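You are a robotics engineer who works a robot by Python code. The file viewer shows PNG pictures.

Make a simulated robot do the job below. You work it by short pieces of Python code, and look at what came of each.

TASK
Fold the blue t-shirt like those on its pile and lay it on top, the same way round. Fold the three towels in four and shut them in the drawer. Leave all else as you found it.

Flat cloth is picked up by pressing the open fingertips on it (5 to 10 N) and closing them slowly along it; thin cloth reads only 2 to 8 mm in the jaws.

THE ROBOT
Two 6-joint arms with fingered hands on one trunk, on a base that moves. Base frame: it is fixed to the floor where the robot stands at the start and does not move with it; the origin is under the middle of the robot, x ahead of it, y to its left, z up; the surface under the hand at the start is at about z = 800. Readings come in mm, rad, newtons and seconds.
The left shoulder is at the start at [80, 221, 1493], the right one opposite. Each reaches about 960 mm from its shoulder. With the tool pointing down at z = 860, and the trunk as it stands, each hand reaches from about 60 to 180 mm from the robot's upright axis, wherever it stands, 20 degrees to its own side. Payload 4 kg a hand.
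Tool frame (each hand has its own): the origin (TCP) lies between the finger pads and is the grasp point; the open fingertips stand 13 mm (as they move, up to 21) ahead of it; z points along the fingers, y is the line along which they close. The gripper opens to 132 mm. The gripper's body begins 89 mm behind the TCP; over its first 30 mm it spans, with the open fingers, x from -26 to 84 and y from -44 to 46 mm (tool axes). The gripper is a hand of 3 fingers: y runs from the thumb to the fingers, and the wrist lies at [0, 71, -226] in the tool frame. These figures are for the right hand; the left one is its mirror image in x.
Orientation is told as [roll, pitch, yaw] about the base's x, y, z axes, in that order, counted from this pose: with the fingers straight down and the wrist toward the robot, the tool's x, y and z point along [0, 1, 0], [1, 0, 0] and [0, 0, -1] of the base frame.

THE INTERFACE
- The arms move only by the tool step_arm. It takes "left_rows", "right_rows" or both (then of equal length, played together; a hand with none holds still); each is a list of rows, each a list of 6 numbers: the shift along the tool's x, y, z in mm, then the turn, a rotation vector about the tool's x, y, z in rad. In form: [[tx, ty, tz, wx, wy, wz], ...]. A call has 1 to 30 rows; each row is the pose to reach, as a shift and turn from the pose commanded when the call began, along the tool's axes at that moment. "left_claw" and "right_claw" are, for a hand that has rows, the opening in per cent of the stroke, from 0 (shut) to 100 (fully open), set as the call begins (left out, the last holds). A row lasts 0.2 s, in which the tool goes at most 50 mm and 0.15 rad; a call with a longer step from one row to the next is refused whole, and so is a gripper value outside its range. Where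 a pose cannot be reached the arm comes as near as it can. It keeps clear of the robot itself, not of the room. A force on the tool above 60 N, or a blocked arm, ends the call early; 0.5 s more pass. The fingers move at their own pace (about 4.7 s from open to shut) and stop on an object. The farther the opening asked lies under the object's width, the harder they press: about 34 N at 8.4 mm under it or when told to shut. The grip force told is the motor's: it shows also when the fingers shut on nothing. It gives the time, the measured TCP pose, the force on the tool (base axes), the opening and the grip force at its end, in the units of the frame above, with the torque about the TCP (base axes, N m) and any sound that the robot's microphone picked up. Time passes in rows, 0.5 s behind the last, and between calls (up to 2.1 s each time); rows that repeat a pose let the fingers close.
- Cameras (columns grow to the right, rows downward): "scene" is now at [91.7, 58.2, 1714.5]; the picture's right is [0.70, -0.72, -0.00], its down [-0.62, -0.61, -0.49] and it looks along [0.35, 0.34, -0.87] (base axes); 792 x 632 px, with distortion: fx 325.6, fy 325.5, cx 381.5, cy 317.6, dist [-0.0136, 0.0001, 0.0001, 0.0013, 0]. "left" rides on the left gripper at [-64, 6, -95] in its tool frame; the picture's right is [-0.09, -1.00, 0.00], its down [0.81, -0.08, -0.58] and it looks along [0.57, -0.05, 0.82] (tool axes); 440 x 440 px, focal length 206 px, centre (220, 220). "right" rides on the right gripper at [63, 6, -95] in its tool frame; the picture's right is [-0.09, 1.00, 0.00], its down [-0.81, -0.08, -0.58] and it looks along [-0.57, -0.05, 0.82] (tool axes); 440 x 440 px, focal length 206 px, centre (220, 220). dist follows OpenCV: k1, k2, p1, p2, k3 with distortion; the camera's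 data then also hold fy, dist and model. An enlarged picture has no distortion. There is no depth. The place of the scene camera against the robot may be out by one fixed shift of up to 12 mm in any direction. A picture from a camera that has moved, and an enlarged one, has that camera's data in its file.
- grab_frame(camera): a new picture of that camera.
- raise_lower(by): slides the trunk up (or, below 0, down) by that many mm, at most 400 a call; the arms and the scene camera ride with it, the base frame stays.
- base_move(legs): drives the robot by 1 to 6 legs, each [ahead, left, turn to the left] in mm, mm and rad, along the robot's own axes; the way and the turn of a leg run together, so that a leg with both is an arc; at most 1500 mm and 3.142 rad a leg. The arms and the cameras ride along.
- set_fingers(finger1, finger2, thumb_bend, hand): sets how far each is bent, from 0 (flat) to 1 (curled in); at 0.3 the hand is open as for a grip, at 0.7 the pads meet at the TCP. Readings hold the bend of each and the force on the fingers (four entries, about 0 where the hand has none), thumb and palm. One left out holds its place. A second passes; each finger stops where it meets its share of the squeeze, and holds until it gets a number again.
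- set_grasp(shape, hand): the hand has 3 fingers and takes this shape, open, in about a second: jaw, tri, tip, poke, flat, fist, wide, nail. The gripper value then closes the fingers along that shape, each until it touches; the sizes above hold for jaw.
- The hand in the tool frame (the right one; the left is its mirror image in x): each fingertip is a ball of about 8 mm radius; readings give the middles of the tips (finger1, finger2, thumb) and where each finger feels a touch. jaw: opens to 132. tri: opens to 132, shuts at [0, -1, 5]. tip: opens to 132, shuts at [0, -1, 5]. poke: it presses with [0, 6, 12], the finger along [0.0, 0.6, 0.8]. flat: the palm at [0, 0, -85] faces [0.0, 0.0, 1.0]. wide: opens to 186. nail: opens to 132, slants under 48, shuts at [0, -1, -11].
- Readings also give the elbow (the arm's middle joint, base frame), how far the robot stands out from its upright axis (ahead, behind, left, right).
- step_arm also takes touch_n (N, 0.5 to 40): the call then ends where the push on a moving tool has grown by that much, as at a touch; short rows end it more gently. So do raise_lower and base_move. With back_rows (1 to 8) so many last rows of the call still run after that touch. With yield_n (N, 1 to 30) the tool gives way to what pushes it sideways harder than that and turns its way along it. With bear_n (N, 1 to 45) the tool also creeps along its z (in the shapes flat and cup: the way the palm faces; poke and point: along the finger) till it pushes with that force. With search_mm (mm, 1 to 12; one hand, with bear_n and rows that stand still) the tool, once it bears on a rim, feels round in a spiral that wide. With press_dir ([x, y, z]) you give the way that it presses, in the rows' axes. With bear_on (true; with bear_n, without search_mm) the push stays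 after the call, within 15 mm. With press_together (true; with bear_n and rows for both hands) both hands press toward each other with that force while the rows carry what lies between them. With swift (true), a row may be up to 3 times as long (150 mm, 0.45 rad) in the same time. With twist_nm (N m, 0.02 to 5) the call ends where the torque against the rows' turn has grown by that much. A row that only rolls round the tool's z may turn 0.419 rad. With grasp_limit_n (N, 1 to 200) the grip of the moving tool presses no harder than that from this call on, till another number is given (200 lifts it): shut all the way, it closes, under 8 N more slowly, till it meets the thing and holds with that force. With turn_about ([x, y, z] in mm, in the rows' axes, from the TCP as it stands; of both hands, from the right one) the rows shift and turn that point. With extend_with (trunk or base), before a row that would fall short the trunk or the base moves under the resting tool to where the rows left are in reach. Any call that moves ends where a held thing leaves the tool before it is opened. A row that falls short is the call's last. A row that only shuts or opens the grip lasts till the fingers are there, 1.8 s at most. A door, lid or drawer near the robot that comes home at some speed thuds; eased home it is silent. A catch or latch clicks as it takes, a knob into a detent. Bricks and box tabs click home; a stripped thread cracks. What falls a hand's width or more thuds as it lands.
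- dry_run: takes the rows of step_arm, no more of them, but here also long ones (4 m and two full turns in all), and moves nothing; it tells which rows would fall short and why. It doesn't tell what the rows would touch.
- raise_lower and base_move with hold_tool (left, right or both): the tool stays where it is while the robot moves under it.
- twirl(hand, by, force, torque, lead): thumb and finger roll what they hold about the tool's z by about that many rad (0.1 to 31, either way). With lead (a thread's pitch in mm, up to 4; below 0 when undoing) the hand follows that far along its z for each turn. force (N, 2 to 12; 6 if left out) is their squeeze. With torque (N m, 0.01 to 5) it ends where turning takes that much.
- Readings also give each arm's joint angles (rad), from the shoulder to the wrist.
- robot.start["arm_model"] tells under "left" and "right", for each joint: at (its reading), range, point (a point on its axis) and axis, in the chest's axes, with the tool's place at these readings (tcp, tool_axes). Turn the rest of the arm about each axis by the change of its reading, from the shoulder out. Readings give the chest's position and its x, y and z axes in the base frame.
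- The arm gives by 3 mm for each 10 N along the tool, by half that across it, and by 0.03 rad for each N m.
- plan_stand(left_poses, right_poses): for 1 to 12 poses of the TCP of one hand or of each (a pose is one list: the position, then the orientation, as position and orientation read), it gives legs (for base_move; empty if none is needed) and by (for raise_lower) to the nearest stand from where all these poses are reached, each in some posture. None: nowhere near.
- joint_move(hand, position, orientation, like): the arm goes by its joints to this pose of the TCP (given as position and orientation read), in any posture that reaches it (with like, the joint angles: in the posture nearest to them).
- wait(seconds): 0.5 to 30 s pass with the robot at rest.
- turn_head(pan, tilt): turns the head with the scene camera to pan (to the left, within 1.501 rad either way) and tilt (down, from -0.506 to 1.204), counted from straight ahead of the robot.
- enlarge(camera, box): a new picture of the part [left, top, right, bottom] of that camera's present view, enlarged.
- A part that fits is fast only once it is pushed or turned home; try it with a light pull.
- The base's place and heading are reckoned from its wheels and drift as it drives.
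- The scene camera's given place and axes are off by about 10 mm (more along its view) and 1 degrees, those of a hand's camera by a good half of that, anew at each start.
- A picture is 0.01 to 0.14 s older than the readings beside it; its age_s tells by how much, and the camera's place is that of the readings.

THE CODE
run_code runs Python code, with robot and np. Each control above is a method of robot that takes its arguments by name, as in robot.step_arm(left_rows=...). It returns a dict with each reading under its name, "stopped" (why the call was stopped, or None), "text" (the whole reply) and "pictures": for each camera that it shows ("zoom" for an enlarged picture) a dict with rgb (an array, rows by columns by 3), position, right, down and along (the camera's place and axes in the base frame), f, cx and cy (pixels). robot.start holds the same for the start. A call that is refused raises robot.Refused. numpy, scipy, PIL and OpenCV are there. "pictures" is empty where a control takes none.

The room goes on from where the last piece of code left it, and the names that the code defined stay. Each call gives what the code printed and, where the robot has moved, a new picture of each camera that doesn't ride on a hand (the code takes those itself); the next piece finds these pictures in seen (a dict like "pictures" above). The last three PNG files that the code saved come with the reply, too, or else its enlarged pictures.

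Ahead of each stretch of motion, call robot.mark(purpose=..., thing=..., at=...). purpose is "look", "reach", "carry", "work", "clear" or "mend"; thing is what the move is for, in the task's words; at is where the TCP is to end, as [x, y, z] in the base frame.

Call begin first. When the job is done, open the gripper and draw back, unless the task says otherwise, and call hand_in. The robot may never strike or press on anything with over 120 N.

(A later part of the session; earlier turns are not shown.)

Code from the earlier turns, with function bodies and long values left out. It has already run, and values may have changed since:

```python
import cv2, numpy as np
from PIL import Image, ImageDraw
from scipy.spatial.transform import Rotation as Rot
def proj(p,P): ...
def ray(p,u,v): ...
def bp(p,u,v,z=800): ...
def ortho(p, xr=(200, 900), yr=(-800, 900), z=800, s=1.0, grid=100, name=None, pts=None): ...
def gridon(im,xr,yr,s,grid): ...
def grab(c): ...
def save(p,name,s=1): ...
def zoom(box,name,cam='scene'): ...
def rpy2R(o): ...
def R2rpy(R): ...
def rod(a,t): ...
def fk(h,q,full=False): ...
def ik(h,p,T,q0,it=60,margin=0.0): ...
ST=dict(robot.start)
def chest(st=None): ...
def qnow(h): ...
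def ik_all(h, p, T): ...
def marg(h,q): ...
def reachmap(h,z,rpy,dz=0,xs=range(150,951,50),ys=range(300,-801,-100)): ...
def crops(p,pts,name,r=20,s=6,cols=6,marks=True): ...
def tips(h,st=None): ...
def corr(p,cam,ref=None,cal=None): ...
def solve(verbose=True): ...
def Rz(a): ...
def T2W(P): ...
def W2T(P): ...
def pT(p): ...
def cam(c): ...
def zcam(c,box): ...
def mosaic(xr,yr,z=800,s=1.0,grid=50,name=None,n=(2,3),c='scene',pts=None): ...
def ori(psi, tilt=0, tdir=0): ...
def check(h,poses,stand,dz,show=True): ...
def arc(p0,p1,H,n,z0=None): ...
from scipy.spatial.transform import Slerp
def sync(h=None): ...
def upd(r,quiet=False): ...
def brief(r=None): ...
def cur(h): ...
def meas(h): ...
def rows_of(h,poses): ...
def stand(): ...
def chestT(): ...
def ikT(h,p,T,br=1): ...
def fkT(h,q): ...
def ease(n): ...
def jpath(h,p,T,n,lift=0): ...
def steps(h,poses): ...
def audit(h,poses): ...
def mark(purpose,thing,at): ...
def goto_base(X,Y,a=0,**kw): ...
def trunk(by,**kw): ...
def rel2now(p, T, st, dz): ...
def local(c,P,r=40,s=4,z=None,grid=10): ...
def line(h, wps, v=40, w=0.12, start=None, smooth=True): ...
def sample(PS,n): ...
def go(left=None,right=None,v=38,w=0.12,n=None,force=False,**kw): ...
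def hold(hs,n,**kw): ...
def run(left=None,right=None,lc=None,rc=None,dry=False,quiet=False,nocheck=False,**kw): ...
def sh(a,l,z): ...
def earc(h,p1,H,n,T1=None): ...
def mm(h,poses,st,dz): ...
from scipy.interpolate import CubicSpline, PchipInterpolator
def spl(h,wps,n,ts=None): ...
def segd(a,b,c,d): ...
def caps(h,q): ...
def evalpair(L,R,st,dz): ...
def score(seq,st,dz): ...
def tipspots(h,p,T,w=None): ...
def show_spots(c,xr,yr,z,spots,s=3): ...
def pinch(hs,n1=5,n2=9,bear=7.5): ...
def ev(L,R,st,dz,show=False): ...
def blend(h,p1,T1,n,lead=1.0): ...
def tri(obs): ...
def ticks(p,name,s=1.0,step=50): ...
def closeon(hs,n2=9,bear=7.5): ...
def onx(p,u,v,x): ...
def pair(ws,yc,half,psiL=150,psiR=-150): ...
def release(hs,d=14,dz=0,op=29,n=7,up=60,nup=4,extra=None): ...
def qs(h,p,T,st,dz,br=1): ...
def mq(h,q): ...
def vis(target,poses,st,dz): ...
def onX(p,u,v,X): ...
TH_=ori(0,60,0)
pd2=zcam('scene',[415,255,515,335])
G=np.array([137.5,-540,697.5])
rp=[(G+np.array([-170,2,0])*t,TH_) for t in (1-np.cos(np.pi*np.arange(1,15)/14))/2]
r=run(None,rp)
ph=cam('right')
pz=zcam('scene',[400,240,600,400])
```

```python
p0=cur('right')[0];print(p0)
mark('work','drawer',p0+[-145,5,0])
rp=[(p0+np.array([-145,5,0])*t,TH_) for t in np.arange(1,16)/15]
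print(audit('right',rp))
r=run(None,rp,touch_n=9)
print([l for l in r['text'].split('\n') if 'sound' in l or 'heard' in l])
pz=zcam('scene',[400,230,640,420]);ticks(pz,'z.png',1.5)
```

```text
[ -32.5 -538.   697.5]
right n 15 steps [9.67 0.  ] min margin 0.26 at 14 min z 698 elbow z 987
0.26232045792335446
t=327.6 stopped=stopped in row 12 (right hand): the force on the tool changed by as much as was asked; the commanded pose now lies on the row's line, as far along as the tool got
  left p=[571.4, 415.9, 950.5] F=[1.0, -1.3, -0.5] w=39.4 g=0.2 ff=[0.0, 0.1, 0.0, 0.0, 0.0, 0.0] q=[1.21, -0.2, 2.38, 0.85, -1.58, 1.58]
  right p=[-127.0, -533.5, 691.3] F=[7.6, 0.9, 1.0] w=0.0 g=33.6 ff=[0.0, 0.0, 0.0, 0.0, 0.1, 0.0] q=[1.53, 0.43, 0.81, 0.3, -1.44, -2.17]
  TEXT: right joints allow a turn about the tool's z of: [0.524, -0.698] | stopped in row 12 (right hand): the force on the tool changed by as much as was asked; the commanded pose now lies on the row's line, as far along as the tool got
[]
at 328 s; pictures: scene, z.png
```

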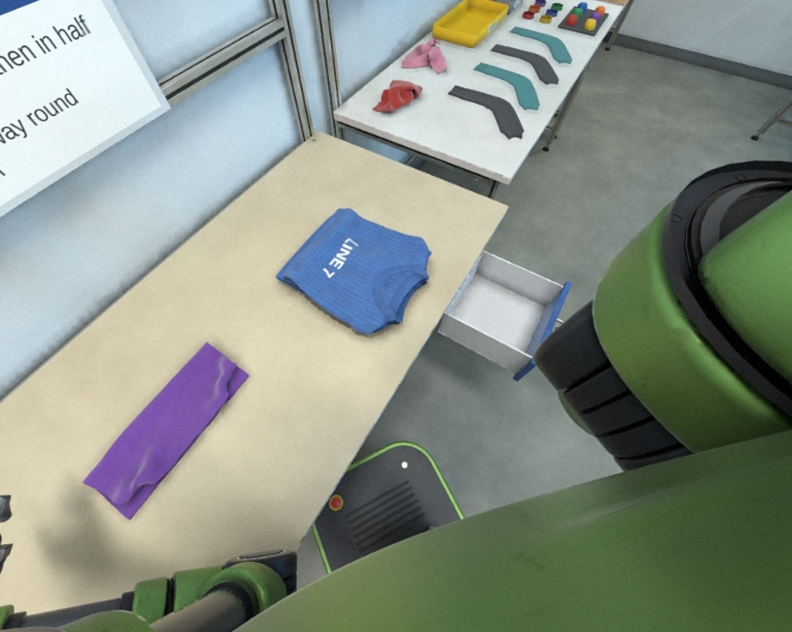

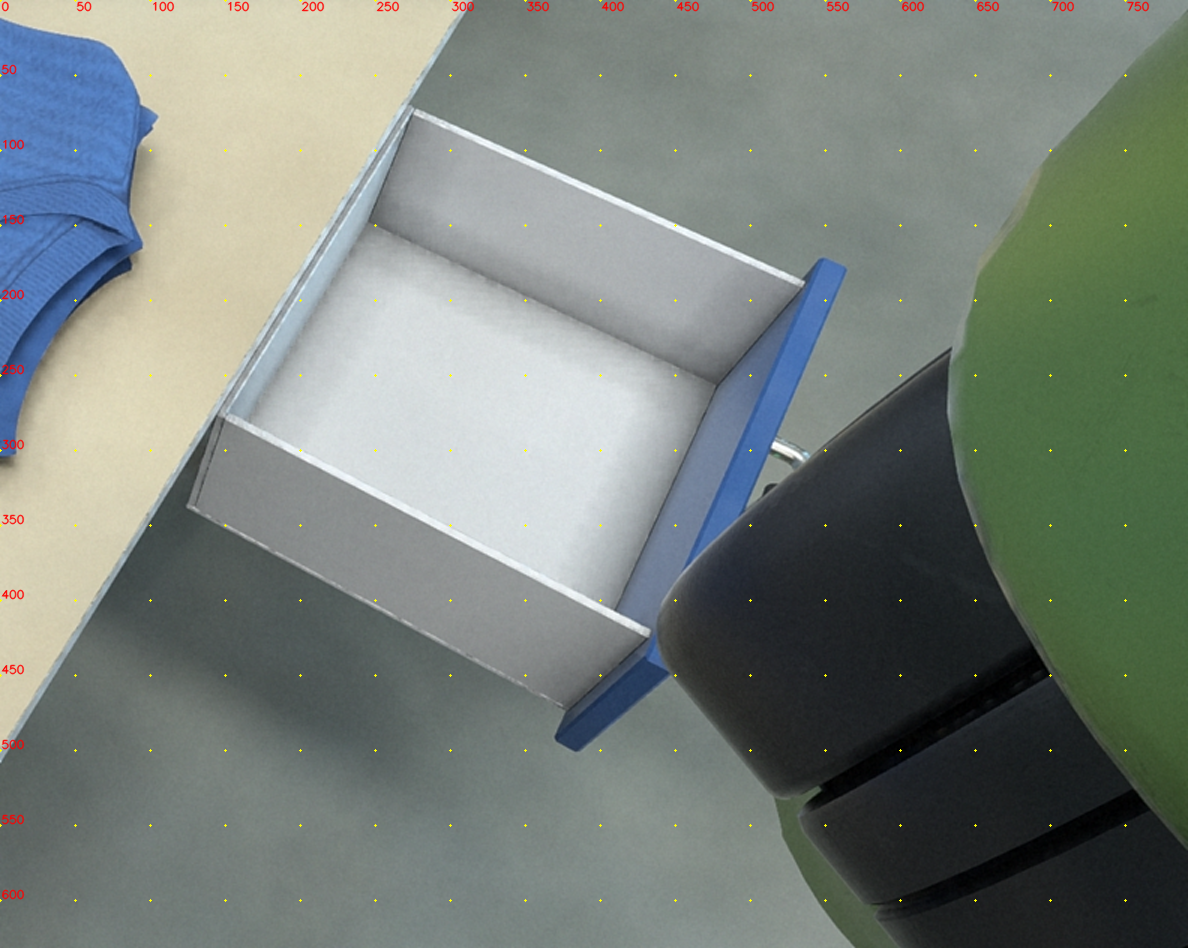

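```python
print('front top',[np.round(bp(pz,u,v,769)).tolist() for u,v in[(549,172),(564,180),(431,437)]])
for z in(740,750,760): print('rim',z,[np.round(bp(pz,u,v,z)[:2]).tolist() for u,v in[(276,74),(534,191),(433,420),(152,276)]])
for z in(620,630,640,650): print('floor',z,[np.round(bp(pz,u,v,z)[:2]).tolist() for u,v in[(248,149),(478,256),(126,337),(376,472)]])
print('front bottom',[np.round(bp(pz,u,v,625)).tolist() for u,v in[(370,492),(385,501)]])
print('edge',[np.round(bp(pz,u,v,802)[:2]).tolist() for u,v in[(0,505),(305,10)]])
```

```text
front top [[-86.0, -682.0, 769.0], [-99.0, -681.0, 769.0], [-79.0, -393.0, 769.0]]
rim 740 [[163.0, -690.0], [-87.0, -683.0], [-82.0, -425.0], [168.0, -429.0]]
rim 750 [[162.0, -681.0], [-84.0, -673.0], [-80.0, -419.0], [167.0, -423.0]]
rim 760 [[161.0, -672.0], [-82.0, -664.0], [-78.0, -413.0], [165.0, -417.0]]
floor 620 [[161.0, -691.0], [-87.0, -687.0], [172.0, -427.0], [-79.0, -421.0]]
floor 630 [[160.0, -683.0], [-85.0, -679.0], [171.0, -422.0], [-78.0, -416.0]]
floor 640 [[159.0, -675.0], [-83.0, -671.0], [170.0, -417.0], [-76.0, -411.0]]
floor 650 [[158.0, -667.0], [-82.0, -663.0], [169.0, -411.0], [-74.0, -406.0]]
front bottom [[-80.0, -398.0, 625.0], [-95.0, -397.0, 625.0]]
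edge [[172.0, -168.0], [163.0, -716.0]]
at 328 s; pictures: none, as the robot has not moved
```

```python
p0=meas('right')[0];print(cur('right')[0])
mark('clear','drawer',p0-TH_[:,2]*40)
pc=cur('right')[0]
run(None,[(pc,TH_)]*5+[(pc-TH_[:,2]*d,TH_) for d in(5,18)],rc=36,quiet=True,nocheck=True)
W=[(pc-TH_[:,2]*50+[0,0,15],TH_),([-90,-560,880],ori(-10,58,-25)),([215,-465,935],ori(-35,64,-30)),([370,-280,955],ori(-62,56,-18)),([500,-40,935],ori(-82,28,5)),([561,175,865],ori(-90))]
rp=spl('right',W,30,ts=[0,0.4,1.4,3.2,4.6,6.1,7.6])
m=audit('right',rp)
print(np.round([ikT('right',*x) for x in rp[::3]],2),[np.round(x[0]).tolist() for x in rp[::3]])
if m>0.03:
    mark('reach','purple towel',W[-1][0])
    run(None,rp)
    a=show_spots('right',(440,680),(-30,380),808,tipspots('right',[561,175,820],ori(-90)),s=2.5);Image.fromarray(a).save('h.png')
```

```text
[-126.98 -533.54  691.3 ]
right n 30 steps [60.65  0.14] min margin 0.08 at 15 min z 711 elbow z 960
[[ 1.57  0.44  0.85  0.29 -1.49 -2.19]
 [ 1.58  0.31  1.28  0.32 -1.67 -2.04]
 [ 1.44  0.12  1.82  0.33 -1.76 -1.64]
 [ 1.14 -0.02  2.06  0.34 -1.85 -1.17]
 [ 0.66 -0.14  2.22  0.31 -1.79 -0.54]
 [ 0.27 -0.11  2.28  0.48 -1.93  0.14]
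 [-0.16 -0.    2.22  0.61 -1.89  0.84]
 [-0.47  0.22  1.95  0.72 -1.79  1.4 ]
 [-0.69  0.42  1.63  0.68 -1.67  1.7 ]
 [-0.84  0.63  1.2   0.65 -1.55  1.85]] [[-159.0, -534.0, 711.0], [-157.0, -541.0, 781.0], [-84.0, -560.0, 883.0], [52.0, -531.0, 915.0], [212.0, -467.0, 935.0], [321.0, -353.0, 952.0], [412.0, -214.0, 953.0], [486.0, -74.0, 939.0], [528.0, 40.0, 918.0], [553.0, 129.0, 886.0]]
Traceback (most recent call last):
  File "code114", line 11, in <module>
    run(None,rp)
    ~~~^^^^^^^^^
  File "code16", line 11, in run
    return _run(left,right,lc,rc,dry,quiet,**kw)
  File "code10", line 36, in run
    r=robot.step_arm(**a,**kw);upd(r,True)
Refused: row 10 steps farther than a row can; nothing moved
at 330 s; pictures: scene
```

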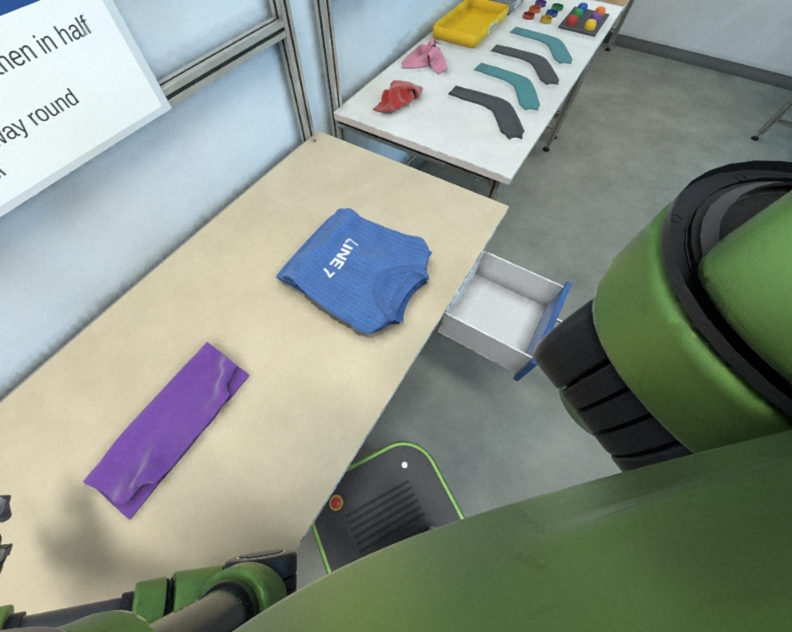

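```python
def dense(h,wps,ts=None,N=400):
    P=[cur(h)]+[(np.array(p,float),T) for p,T in wps]
    if ts is None:
        ts=np.r_[0,np.cumsum([max(np.linalg.norm(a[0]-b[0])/45,np.linalg.norm(Rot.from_matrix(a[1].T@b[1]).as_rotvec())/0.135,0.05) for a,b in zip(P,P[1:])])]
    ts=np.array(ts,float)/ts[-1];t=np.linspace(0,1,N)
    return PchipInterpolator(ts,[p for p,T in P])(t),Slerp(ts,Rot.from_matrix([T for p,T in P]))(t)
def flow(h,wps,v=44,w=0.13,n=None,ts=None,ramp=3):
    p,R=dense(h,wps,ts)
    ds=np.maximum(np.linalg.norm(np.diff(p,axis=0),axis=1)/v,(R[:-1].inv()*R[1:]).magnitude()/w)+1e-9
    S=np.r_[0,np.cumsum(ds)]
    if n is None: n=int(np.ceil(S[-1]+ramp*0.85))
    k=np.arange(n);sp=np.minimum(1,np.minimum((k+0.75)/ramp,(n-k-0.25)/ramp));s=np.cumsum(sp)/sp.sum()*S[-1]
    ix=np.interp(s,S,np.arange(len(S)));sl=Slerp(np.arange(len(S)),R)
    return [(np.array([np.interp(i,np.arange(len(S)),p[:,j]) for j in range(3)]),sl(min(i,len(S)-1)).as_matrix()) for i in ix]
rp=flow('right',W,v=47,w=0.14)
m=audit('right',rp)
if m>0.03:
    mark('reach','purple towel',W[-1][0])
    run(None,rp)
    a=show_spots('right',(440,680),(-30,380),808,tipspots('right',[561,175,820],ori(-90)),s=2.5);Image.fromarray(a).save('h.png')
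```

```text
right n 31 steps [45.62  0.12] min margin 0.08 at 15 min z 707 elbow z 960
t=338.3 stopped=None
  left p=[572.7, 418.3, 949.3] F=[0.8, -0.9, -0.6] w=39.4 g=0.0 ff=[0.0, 0.0, 0.1, 0.1, 0.1, 0.0] q=[1.21, -0.2, 2.39, 0.85, -1.58, 1.58]
  right p=[558.5, 178.7, 864.4] F=[0.5, 0.2, 0.5] w=47.4 g=0.1 ff=[0.0, 0.0, 0.0, 0.1, 0.1, 0.1] q=[-0.9, 0.75, 0.94, 0.65, -1.45, 1.9]
  TEXT: right joints allow a turn about the tool's z of: [0.873, -0.698]
at 338 s; pictures: scene, h.png
```

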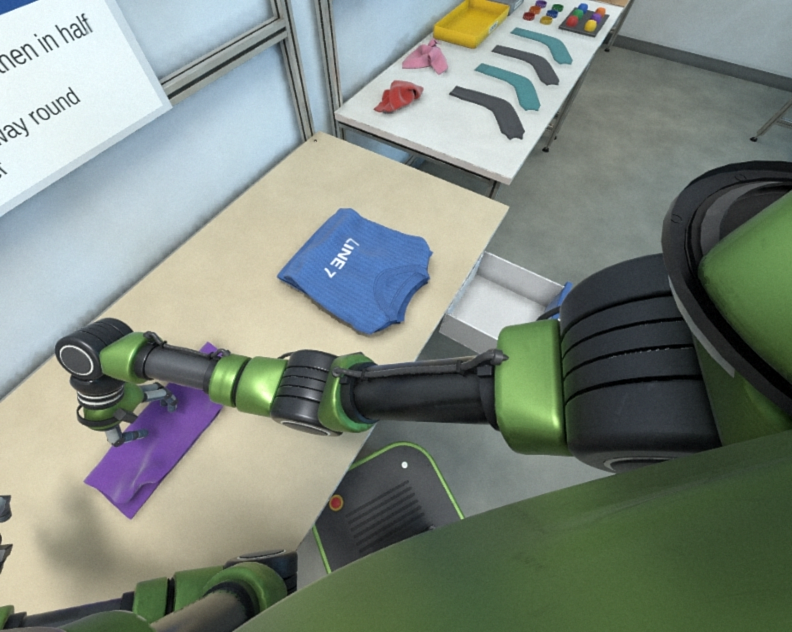

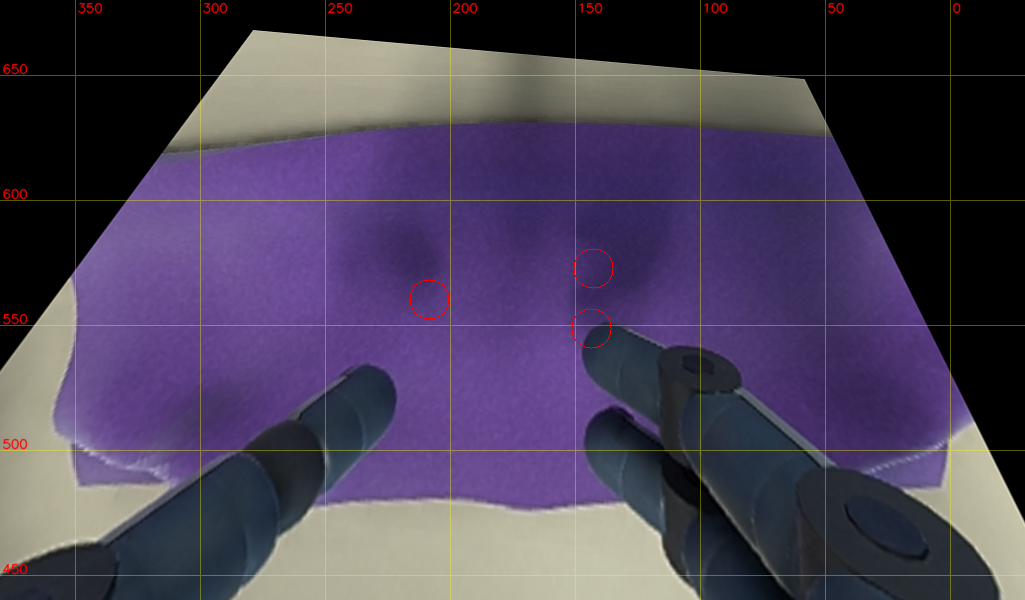

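```python
d=np.array([558,178.,0])-meas('right')[0];d[2]=0
p=cur('right')[0]+d;p[2]=826
mark('reach','purple towel',p-[0,0,6])
go(None,[(p,ori(-90))],n=3,quiet=True)
pinch(['right'],n2=11)
ph=cam('right');save(ph,'h.png',2)
mosaic((420,720),(-50,420),s=2.5,z=806,name='m.png',n=(2,2));
```

```text
right n 3 steps [15.6  0. ] min margin 0.59 at 0 min z 826 elbow z 1094
  down [([557.9, 177.1, 820.2], [-0.8, -0.8, 5.5])]
t=345.4 stopped=None
  left p=[572.5, 418.1, 949.5] F=[0.9, -0.8, -0.4] w=39.4 g=0.1 ff=[0.0, 0.1, 0.1, 0.1, 0.0, 0.1] q=[1.21, -0.2, 2.38, 0.85, -1.58, 1.58]
  right p=[558.5, 176.9, 818.4] F=[0.2, -1.3, 7.0] w=11.2 g=33.9 ff=[0.0, 0.0, 0.0, 0.0, 0.0, 0.0] q=[-0.9, 0.76, 0.79, 0.67, -1.34, 1.81]
  TEXT: right joints allow a turn about the tool's z of: [1.047, -0.349]
  tips [[11.9, 10.4, 2.8], [-12.1, 9.9, 4.2], [-0.2, -9.2, 1.2]]
at 345 s; pictures: scene, h.png, m.png
```

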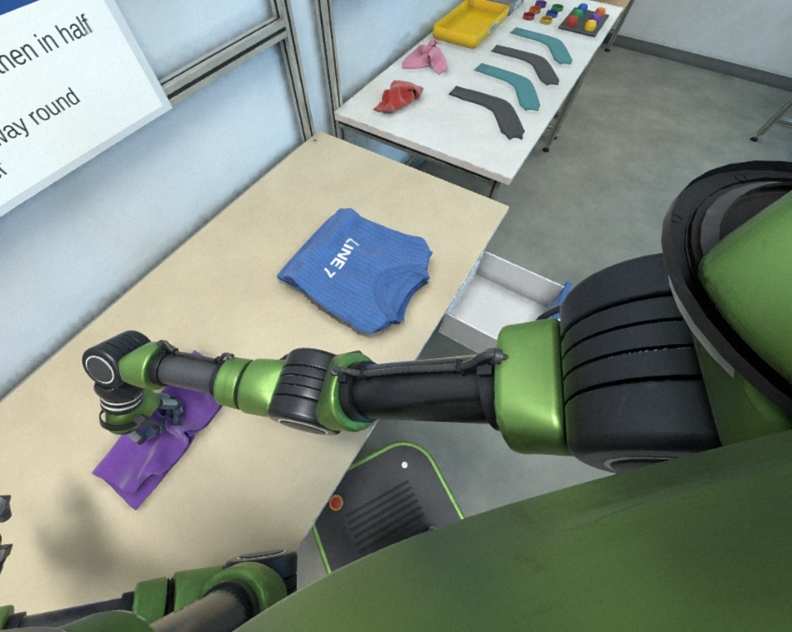

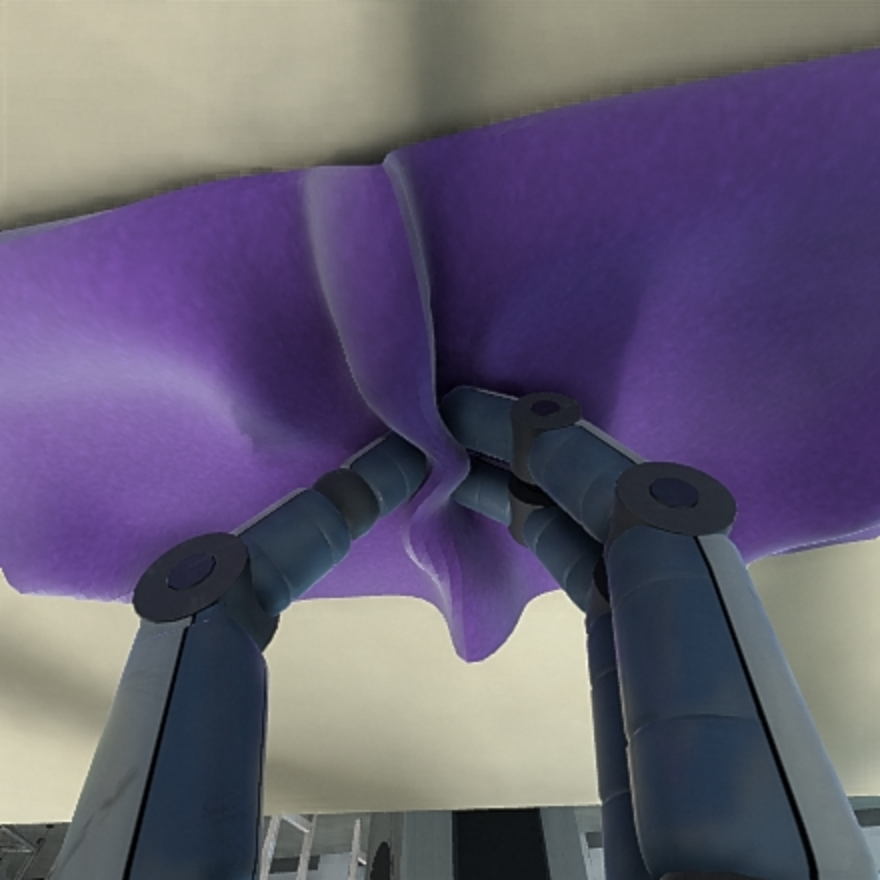

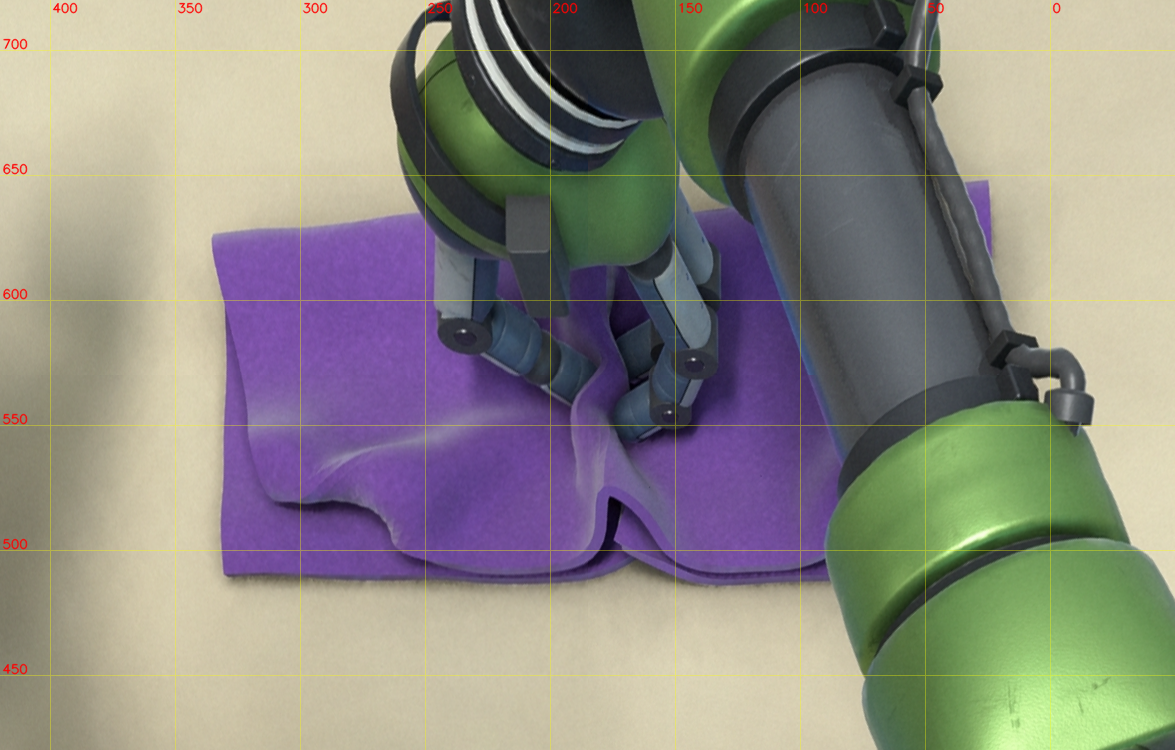

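```python
print(ST.get('trunk travel left (down, up)'))
mark('carry','purple towel',cur('right')[0]+[0,0,240])
trunk(240)
ph=cam('right');save(ph,'h.png',2)
pz=zcam('scene',[60,320,260,480]);ticks(pz,'z.png',1.5)
pl=cam('left');save(pl,'l.png',2)
```

```text
[-590.0, 250.0]
t=348.8 stopped=None
  left p=[573.0, 418.5, 1188.3] F=[1.0, -1.1, -0.5] w=39.4 g=0.1 ff=[0.0, 0.0, 0.0, 0.0, 0.0, 0.0] q=[1.21, -0.21, 2.38, 0.85, -1.58, 1.58]
  right p=[558.1, 177.1, 1054.1] F=[0.4, -0.1, -0.2] w=10.9 g=34.2 ff=[0.0, 0.0, 0.1, 0.1, 0.1, 0.0] q=[-0.9, 0.76, 0.78, 0.67, -1.34, 1.81]
at 350 s; pictures: scene, h.png, z.png, l.png
```

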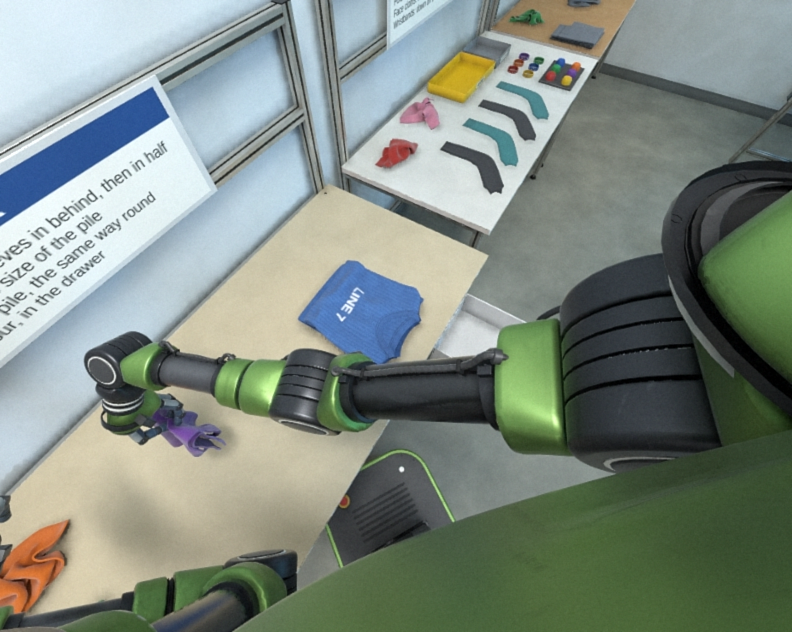

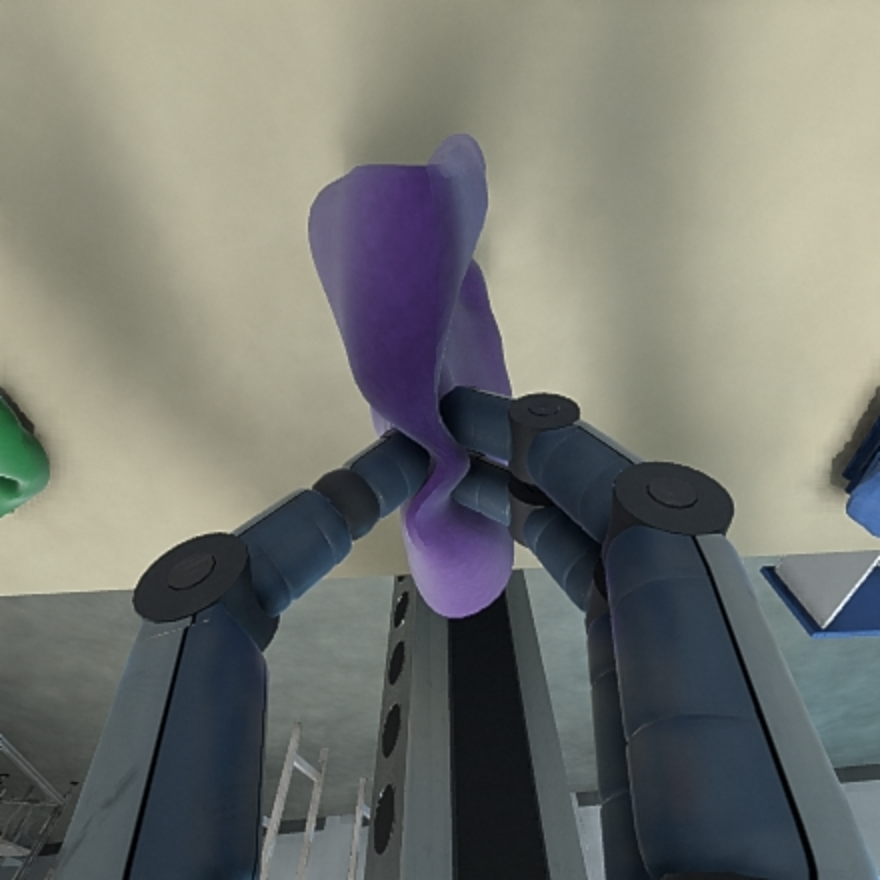

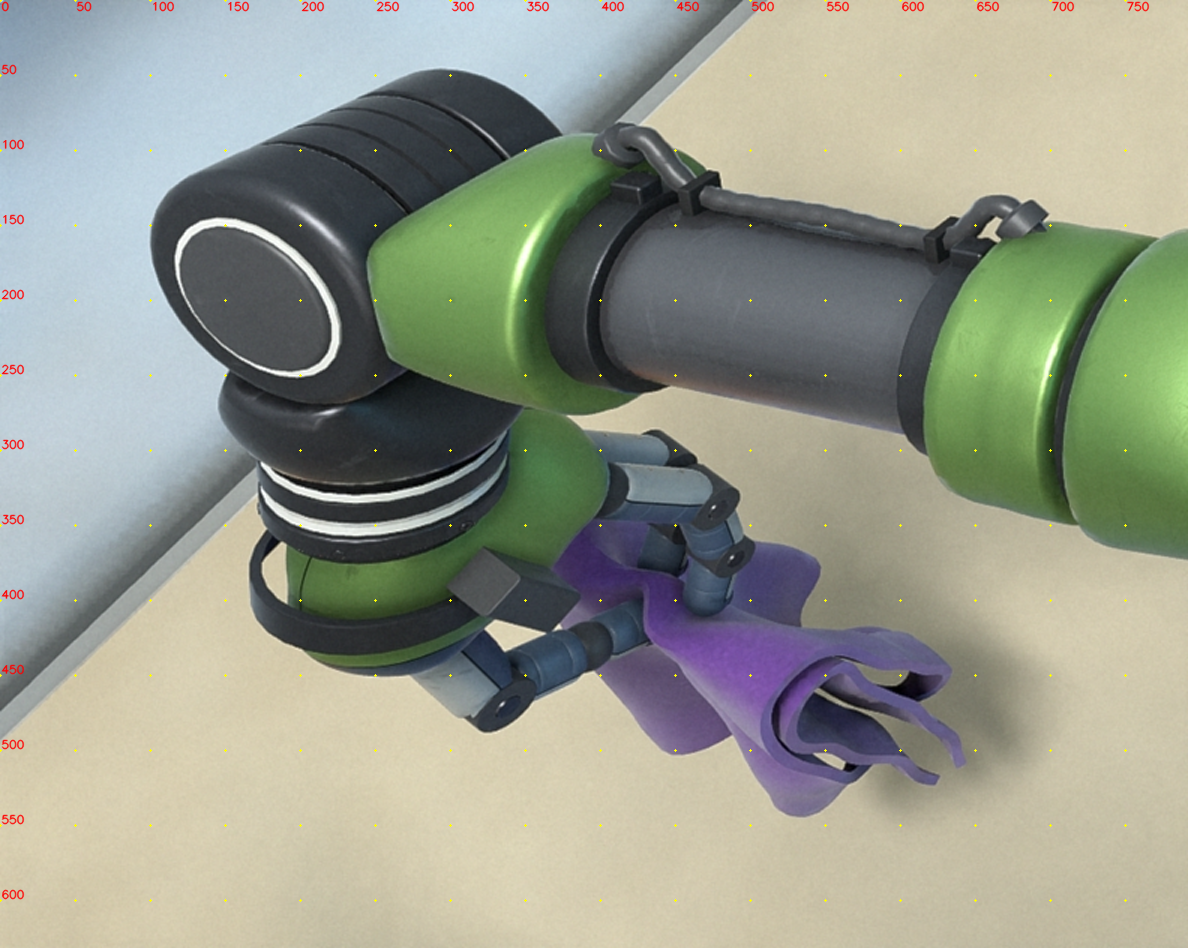

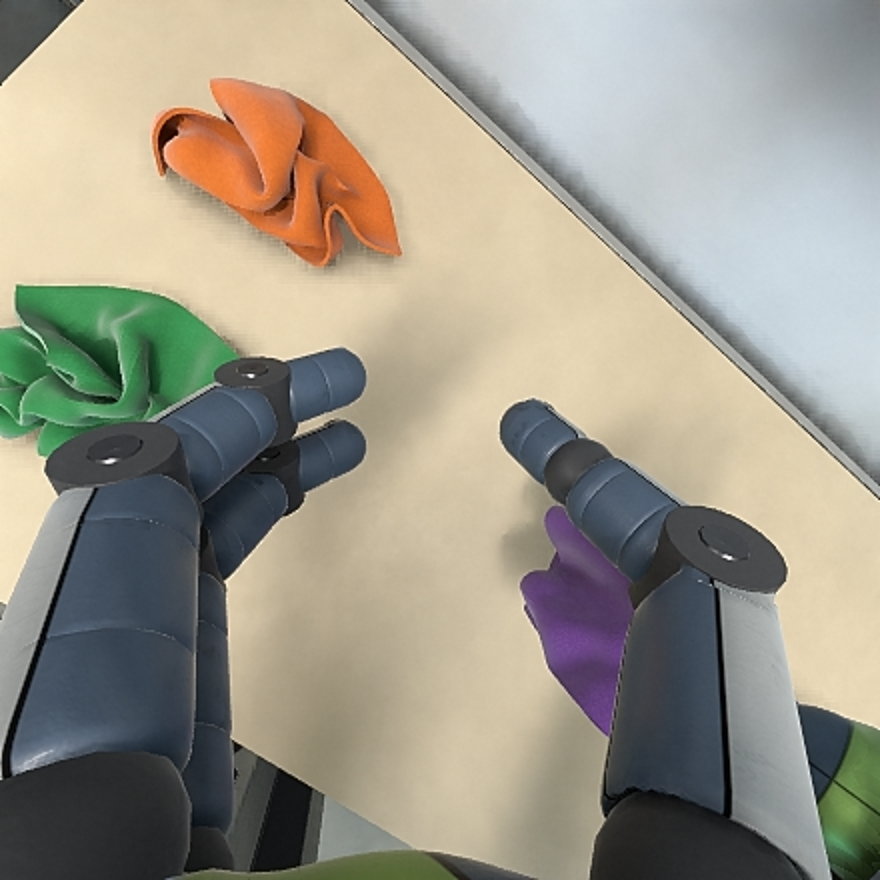

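```python
st=stand();dz0=chestT()[0][2]-1492;print(st,dz0)
for dz in(-120,-140,-155):
    print(dz,[round(float(mq('right',qs('right',p,ori(180),st,dz))),2) for p in([120,-545,870],[60,-545,760],[-25,-545,668])])
W=[([545,20,1090],ori(-104)),([440,-260,1105],ori(-135)),([270,-470,1105],ori(-162)),([118,-545,1095],ori(180))]
rp=flow('right',W,v=36,ramp=6);m=audit('right',rp)
if m>0.03:
    mark('carry','purple towel',W[-1][0])
    run(None,rp,quiet=True)
    mark('carry','purple towel',np.array(W[-1][0])-[0,0,225])
    trunk(-225)
    ph=cam('right');save(ph,'h.png',2)
    pz=zcam('scene',[400,220,640,410]);ticks(pz,'z.png',1.5)
```

```text
[ 17.27 129.06  -0.57] 84.70000000000005
-120 [0.29, 0.45, 0.31]
-140 [0.25, 0.4, 0.36]
-155 [0.22, 0.37, 0.39]
right n 31 steps [35.52  0.07] min margin 0.25 at 30 min z 1055 elbow z 1221
t=361.3 stopped=None
  left p=[572.4, 416.8, 966.4] F=[0.7, -1.2, 0.3] w=39.4 g=0.0 ff=[0.0, 0.1, 0.0, 0.1, 0.0, 0.1] q=[1.21, -0.2, 2.38, 0.85, -1.58, 1.59]
  right p=[116.8, -544.3, 872.3] F=[0.2, 0.2, 0.3] w=9.9 g=34.4 ff=[0.0, 0.0, 0.0, 0.1, 0.0, 0.1] q=[0.82, 0.23, 1.75, 0.7, -1.78, 1.97]
at 362 s; pictures: scene, h.png, z.png
```

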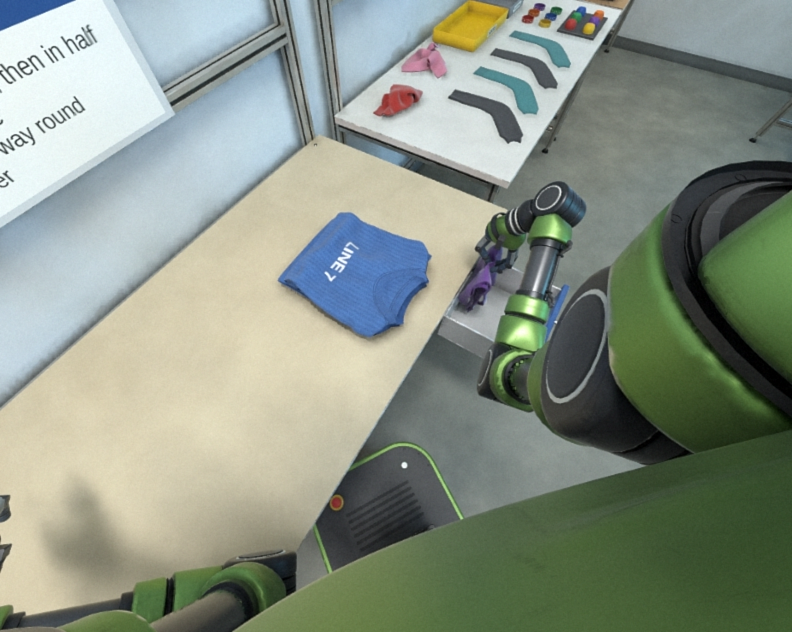

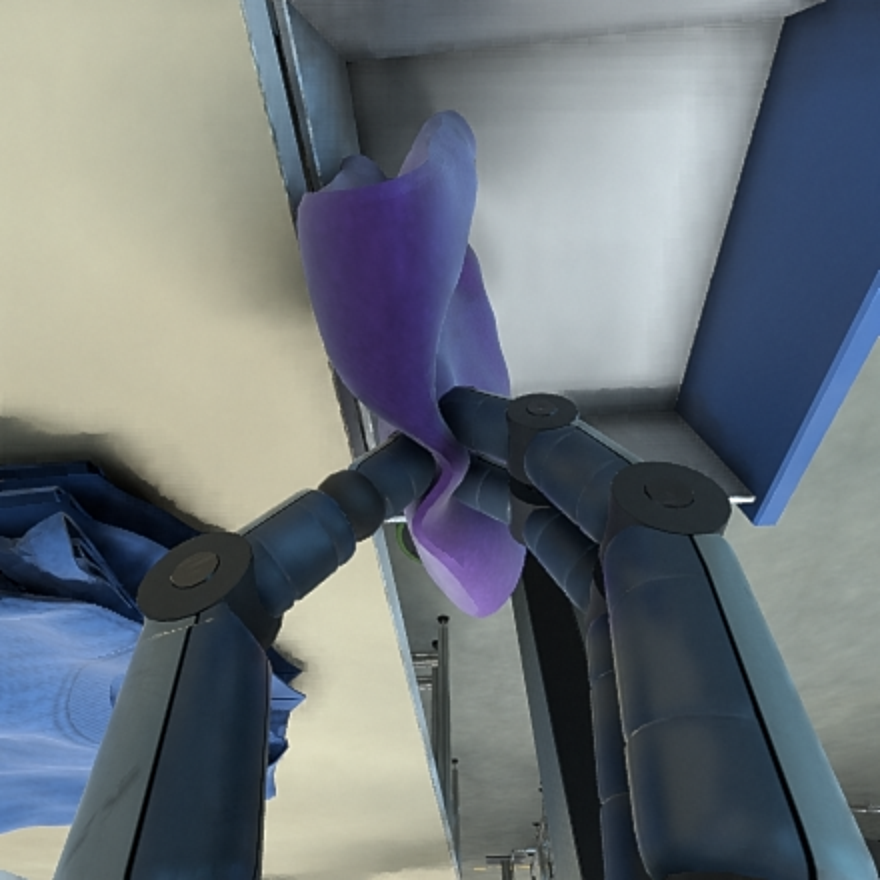

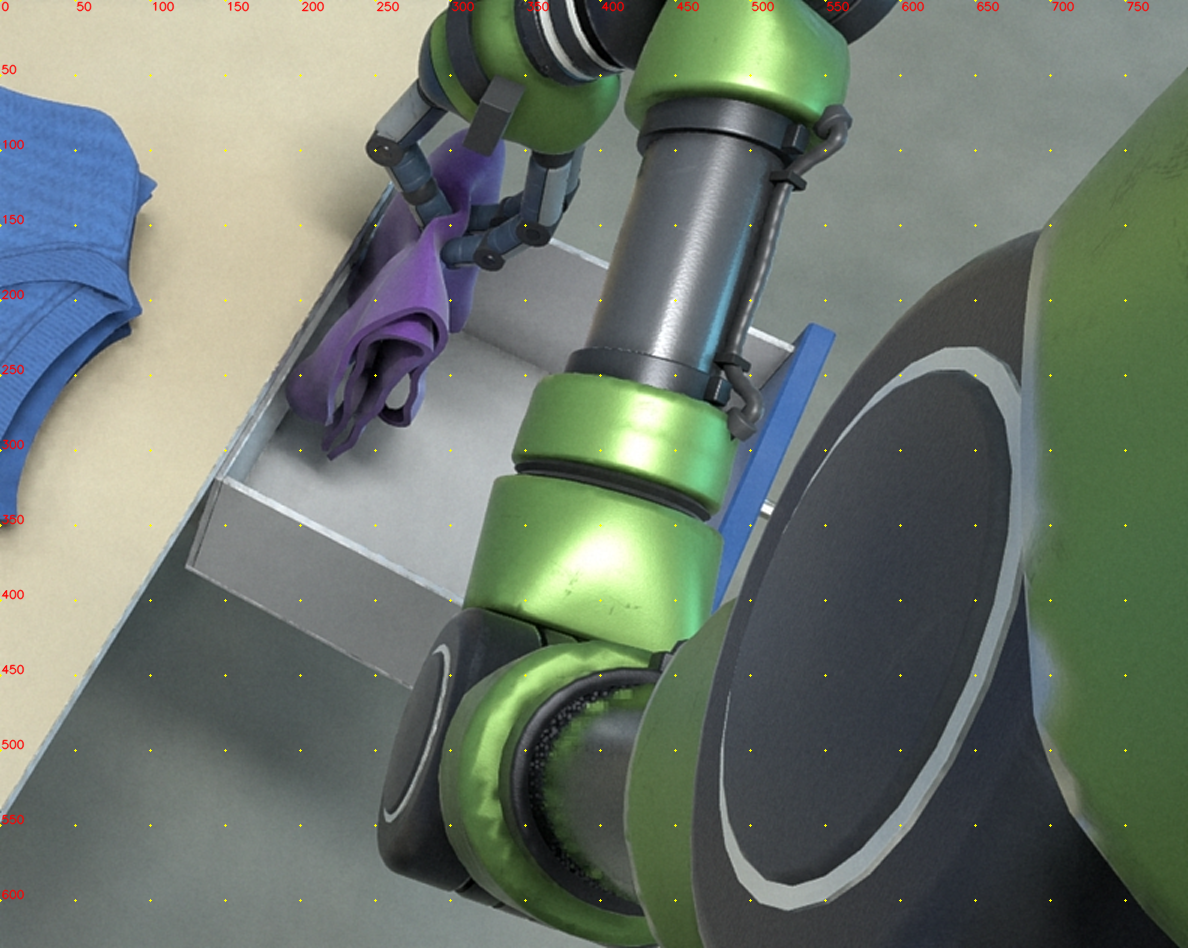

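```python
for z in(630,640,650): print(z,[np.round(bp(ph,u/2,v/2,z)[:2]).tolist() for u,v in[(347,63),(785,17),(678,405)]])
print('front top near',tri([(ph,(377,262)),(pz,(476,438))]) if 0 else '',[np.round(bp(ph,u/2,v/2,769)).tolist() for u,v in[(755,523),(777,524),(880,275)]])
print('rim',[np.round(bp(ph,u/2,v/2,755)).tolist() for u,v in[(753,498),(385,521)]])
```

```text
630 [[159.0, -660.0], [-97.0, -656.0], [-97.0, -397.0]]
640 [[158.0, -659.0], [-91.0, -655.0], [-91.0, -403.0]]
650 [[156.0, -657.0], [-85.0, -654.0], [-85.0, -409.0]]
front top near  [[-86.0, -386.0, 769.0], [-101.0, -384.0, 769.0], [-87.0, -548.0, 769.0]]
rim [[-90.0, -396.0, 755.0], [168.0, -399.0, 755.0]]
at 362 s; pictures: none, as the robot has not moved
```

```python
T=ori(180)
W=[([126,-538,826],T),([98,-537,806],T),([48,-536,768],T),([4,-536,724],T),([-22,-536,690],T),([-29,-536,677],T)]
rp=flow('right',W,v=18,ramp=3);m=audit('right',rp)
mark('carry','purple towel',W[-1][0])
run(None,rp)
ph=cam('right');save(ph,'h.png',2)
pz=zcam('scene',[400,220,640,410]);ticks(pz,'z.png',1.5)
```

```text
right n 18 steps [17.18  0.  ] min margin 0.25 at 0 min z 677 elbow z 986
t=365.8 stopped=None
  left p=[572.3, 416.8, 965.5] F=[0.8, -1.0, 0.2] w=39.4 g=0.0 ff=[0.0, 0.0, 0.0, 0.0, 0.0, 0.1] q=[1.21, -0.2, 2.38, 0.85, -1.58, 1.58]
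  right p=[-28.5, -535.9, 676.6] F=[0.5, 0.2, 1.1] w=9.9 g=34.3 ff=[0.0, 0.1, 0.0, 0.0, 0.0, 0.0] q=[1.15, 0.19, 1.23, 0.7, -1.55, 1.36]
  TEXT: right joints allow a turn about the tool's z of: [1.396, -1.396]
at 366 s; pictures: scene, h.png, z.png
```

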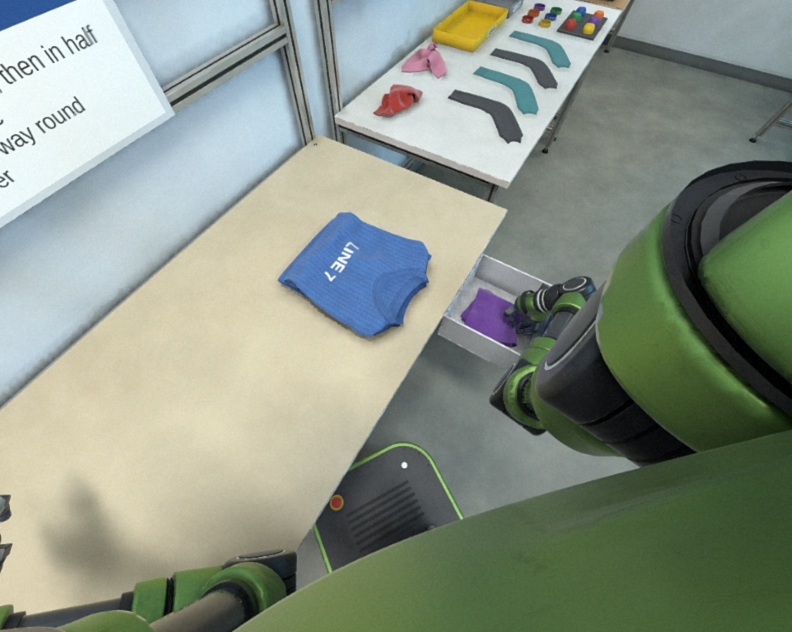

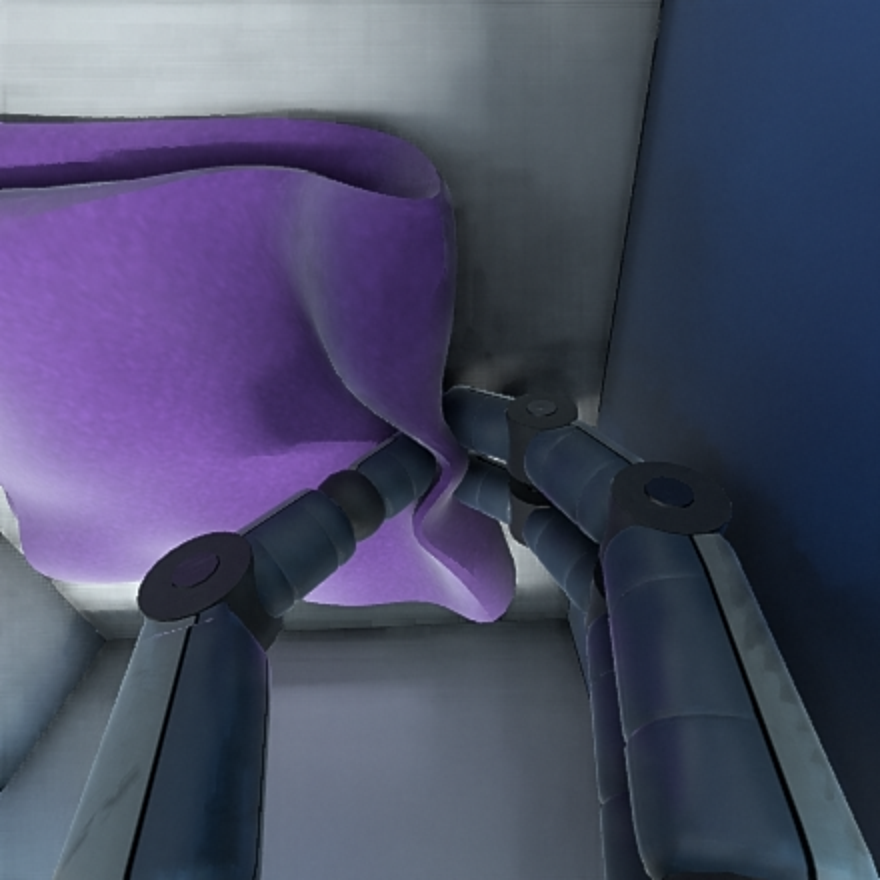

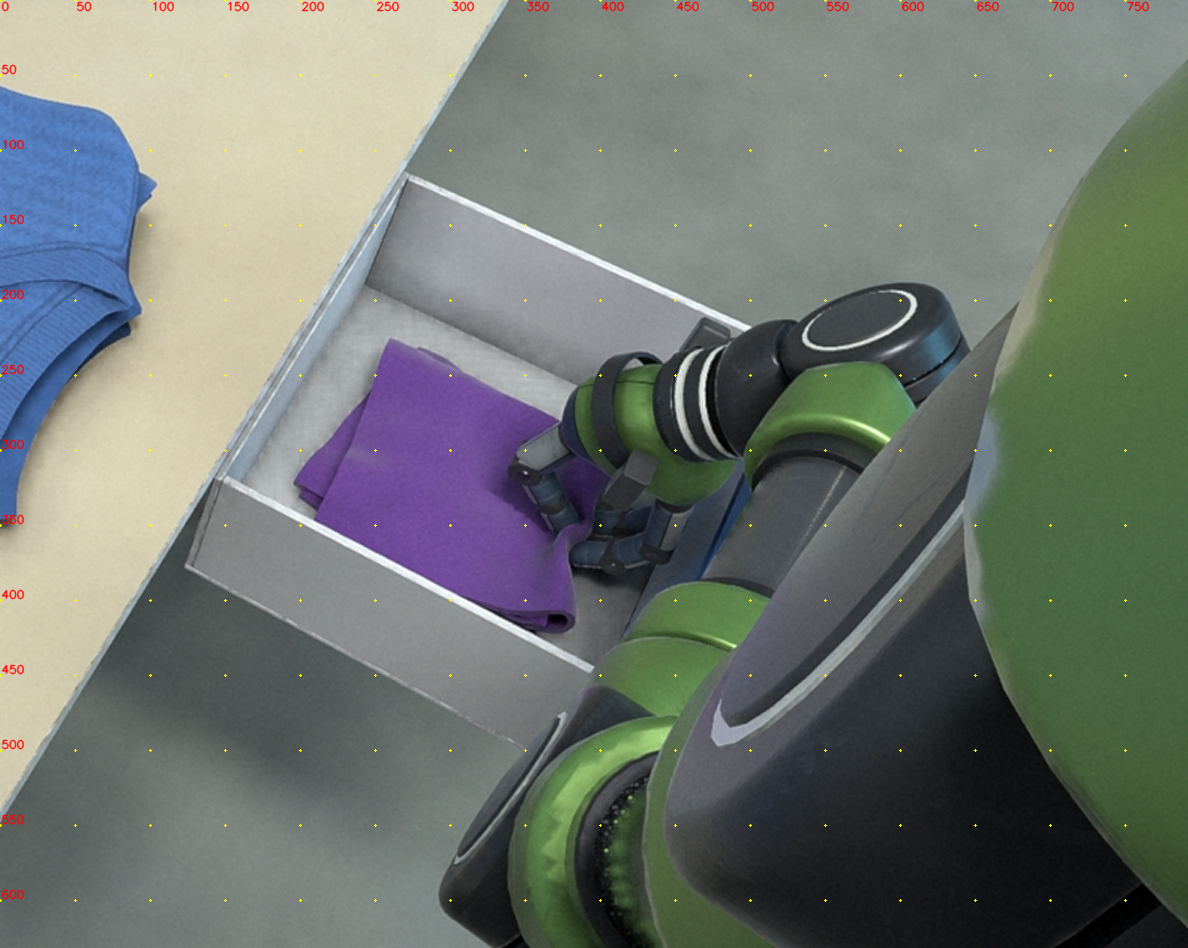

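```python
T=ori(180);p=cur('right')[0]
mark('clear','purple towel',[10,-520,860])
P=[(p+[1,0,-3],T),(p+[2,0,-4],T),(p+[3,0,-4],T),(p+[3,0,-2],T),(p+[3,0,6],T),(p+[4,0,24],T),(p+[7,0,55],T),(p+[14,0,92],T),(p+[24,3,130],T),(p+[34,8,162],T),(p+[40,14,180],T)]
audit('right',P)
run(None,P,rc=19)
ph=cam('right');save(ph,'h.png',2)
pz=zcam('scene',[420,240,580,380]);ticks(pz,'z.png',1.5)
o=ortho(ph,(-110,190),(-690,-380),655,3,0);Image.fromarray(gridon(o,(-110,190),(-690,-380),3,50)).save('o.png')
```

```text
right n 11 steps [39.41  0.  ] min margin 0.11 at 10 min z 673 elbow z 986
t=368.4 stopped=None
  left p=[572.3, 416.9, 965.3] F=[0.8, -1.1, 0.2] w=39.4 g=0.0 ff=[0.0, 0.1, 0.1, 0.1, 0.0, 0.0] q=[1.21, -0.2, 2.38, 0.85, -1.58, 1.58]
  right p=[11.0, -521.2, 855.8] F=[0.3, 0.2, 0.2] w=25.6 g=0.0 ff=[0.1, 0.0, 0.0, 0.1, 0.1, 0.0] q=[1.06, 0.14, 1.82, 0.75, -1.9, 1.79]
  TEXT: right joints allow a turn about the tool's z of: [1.222, -0.175]
at 368 s; pictures: scene, h.png, z.png, o.png
```

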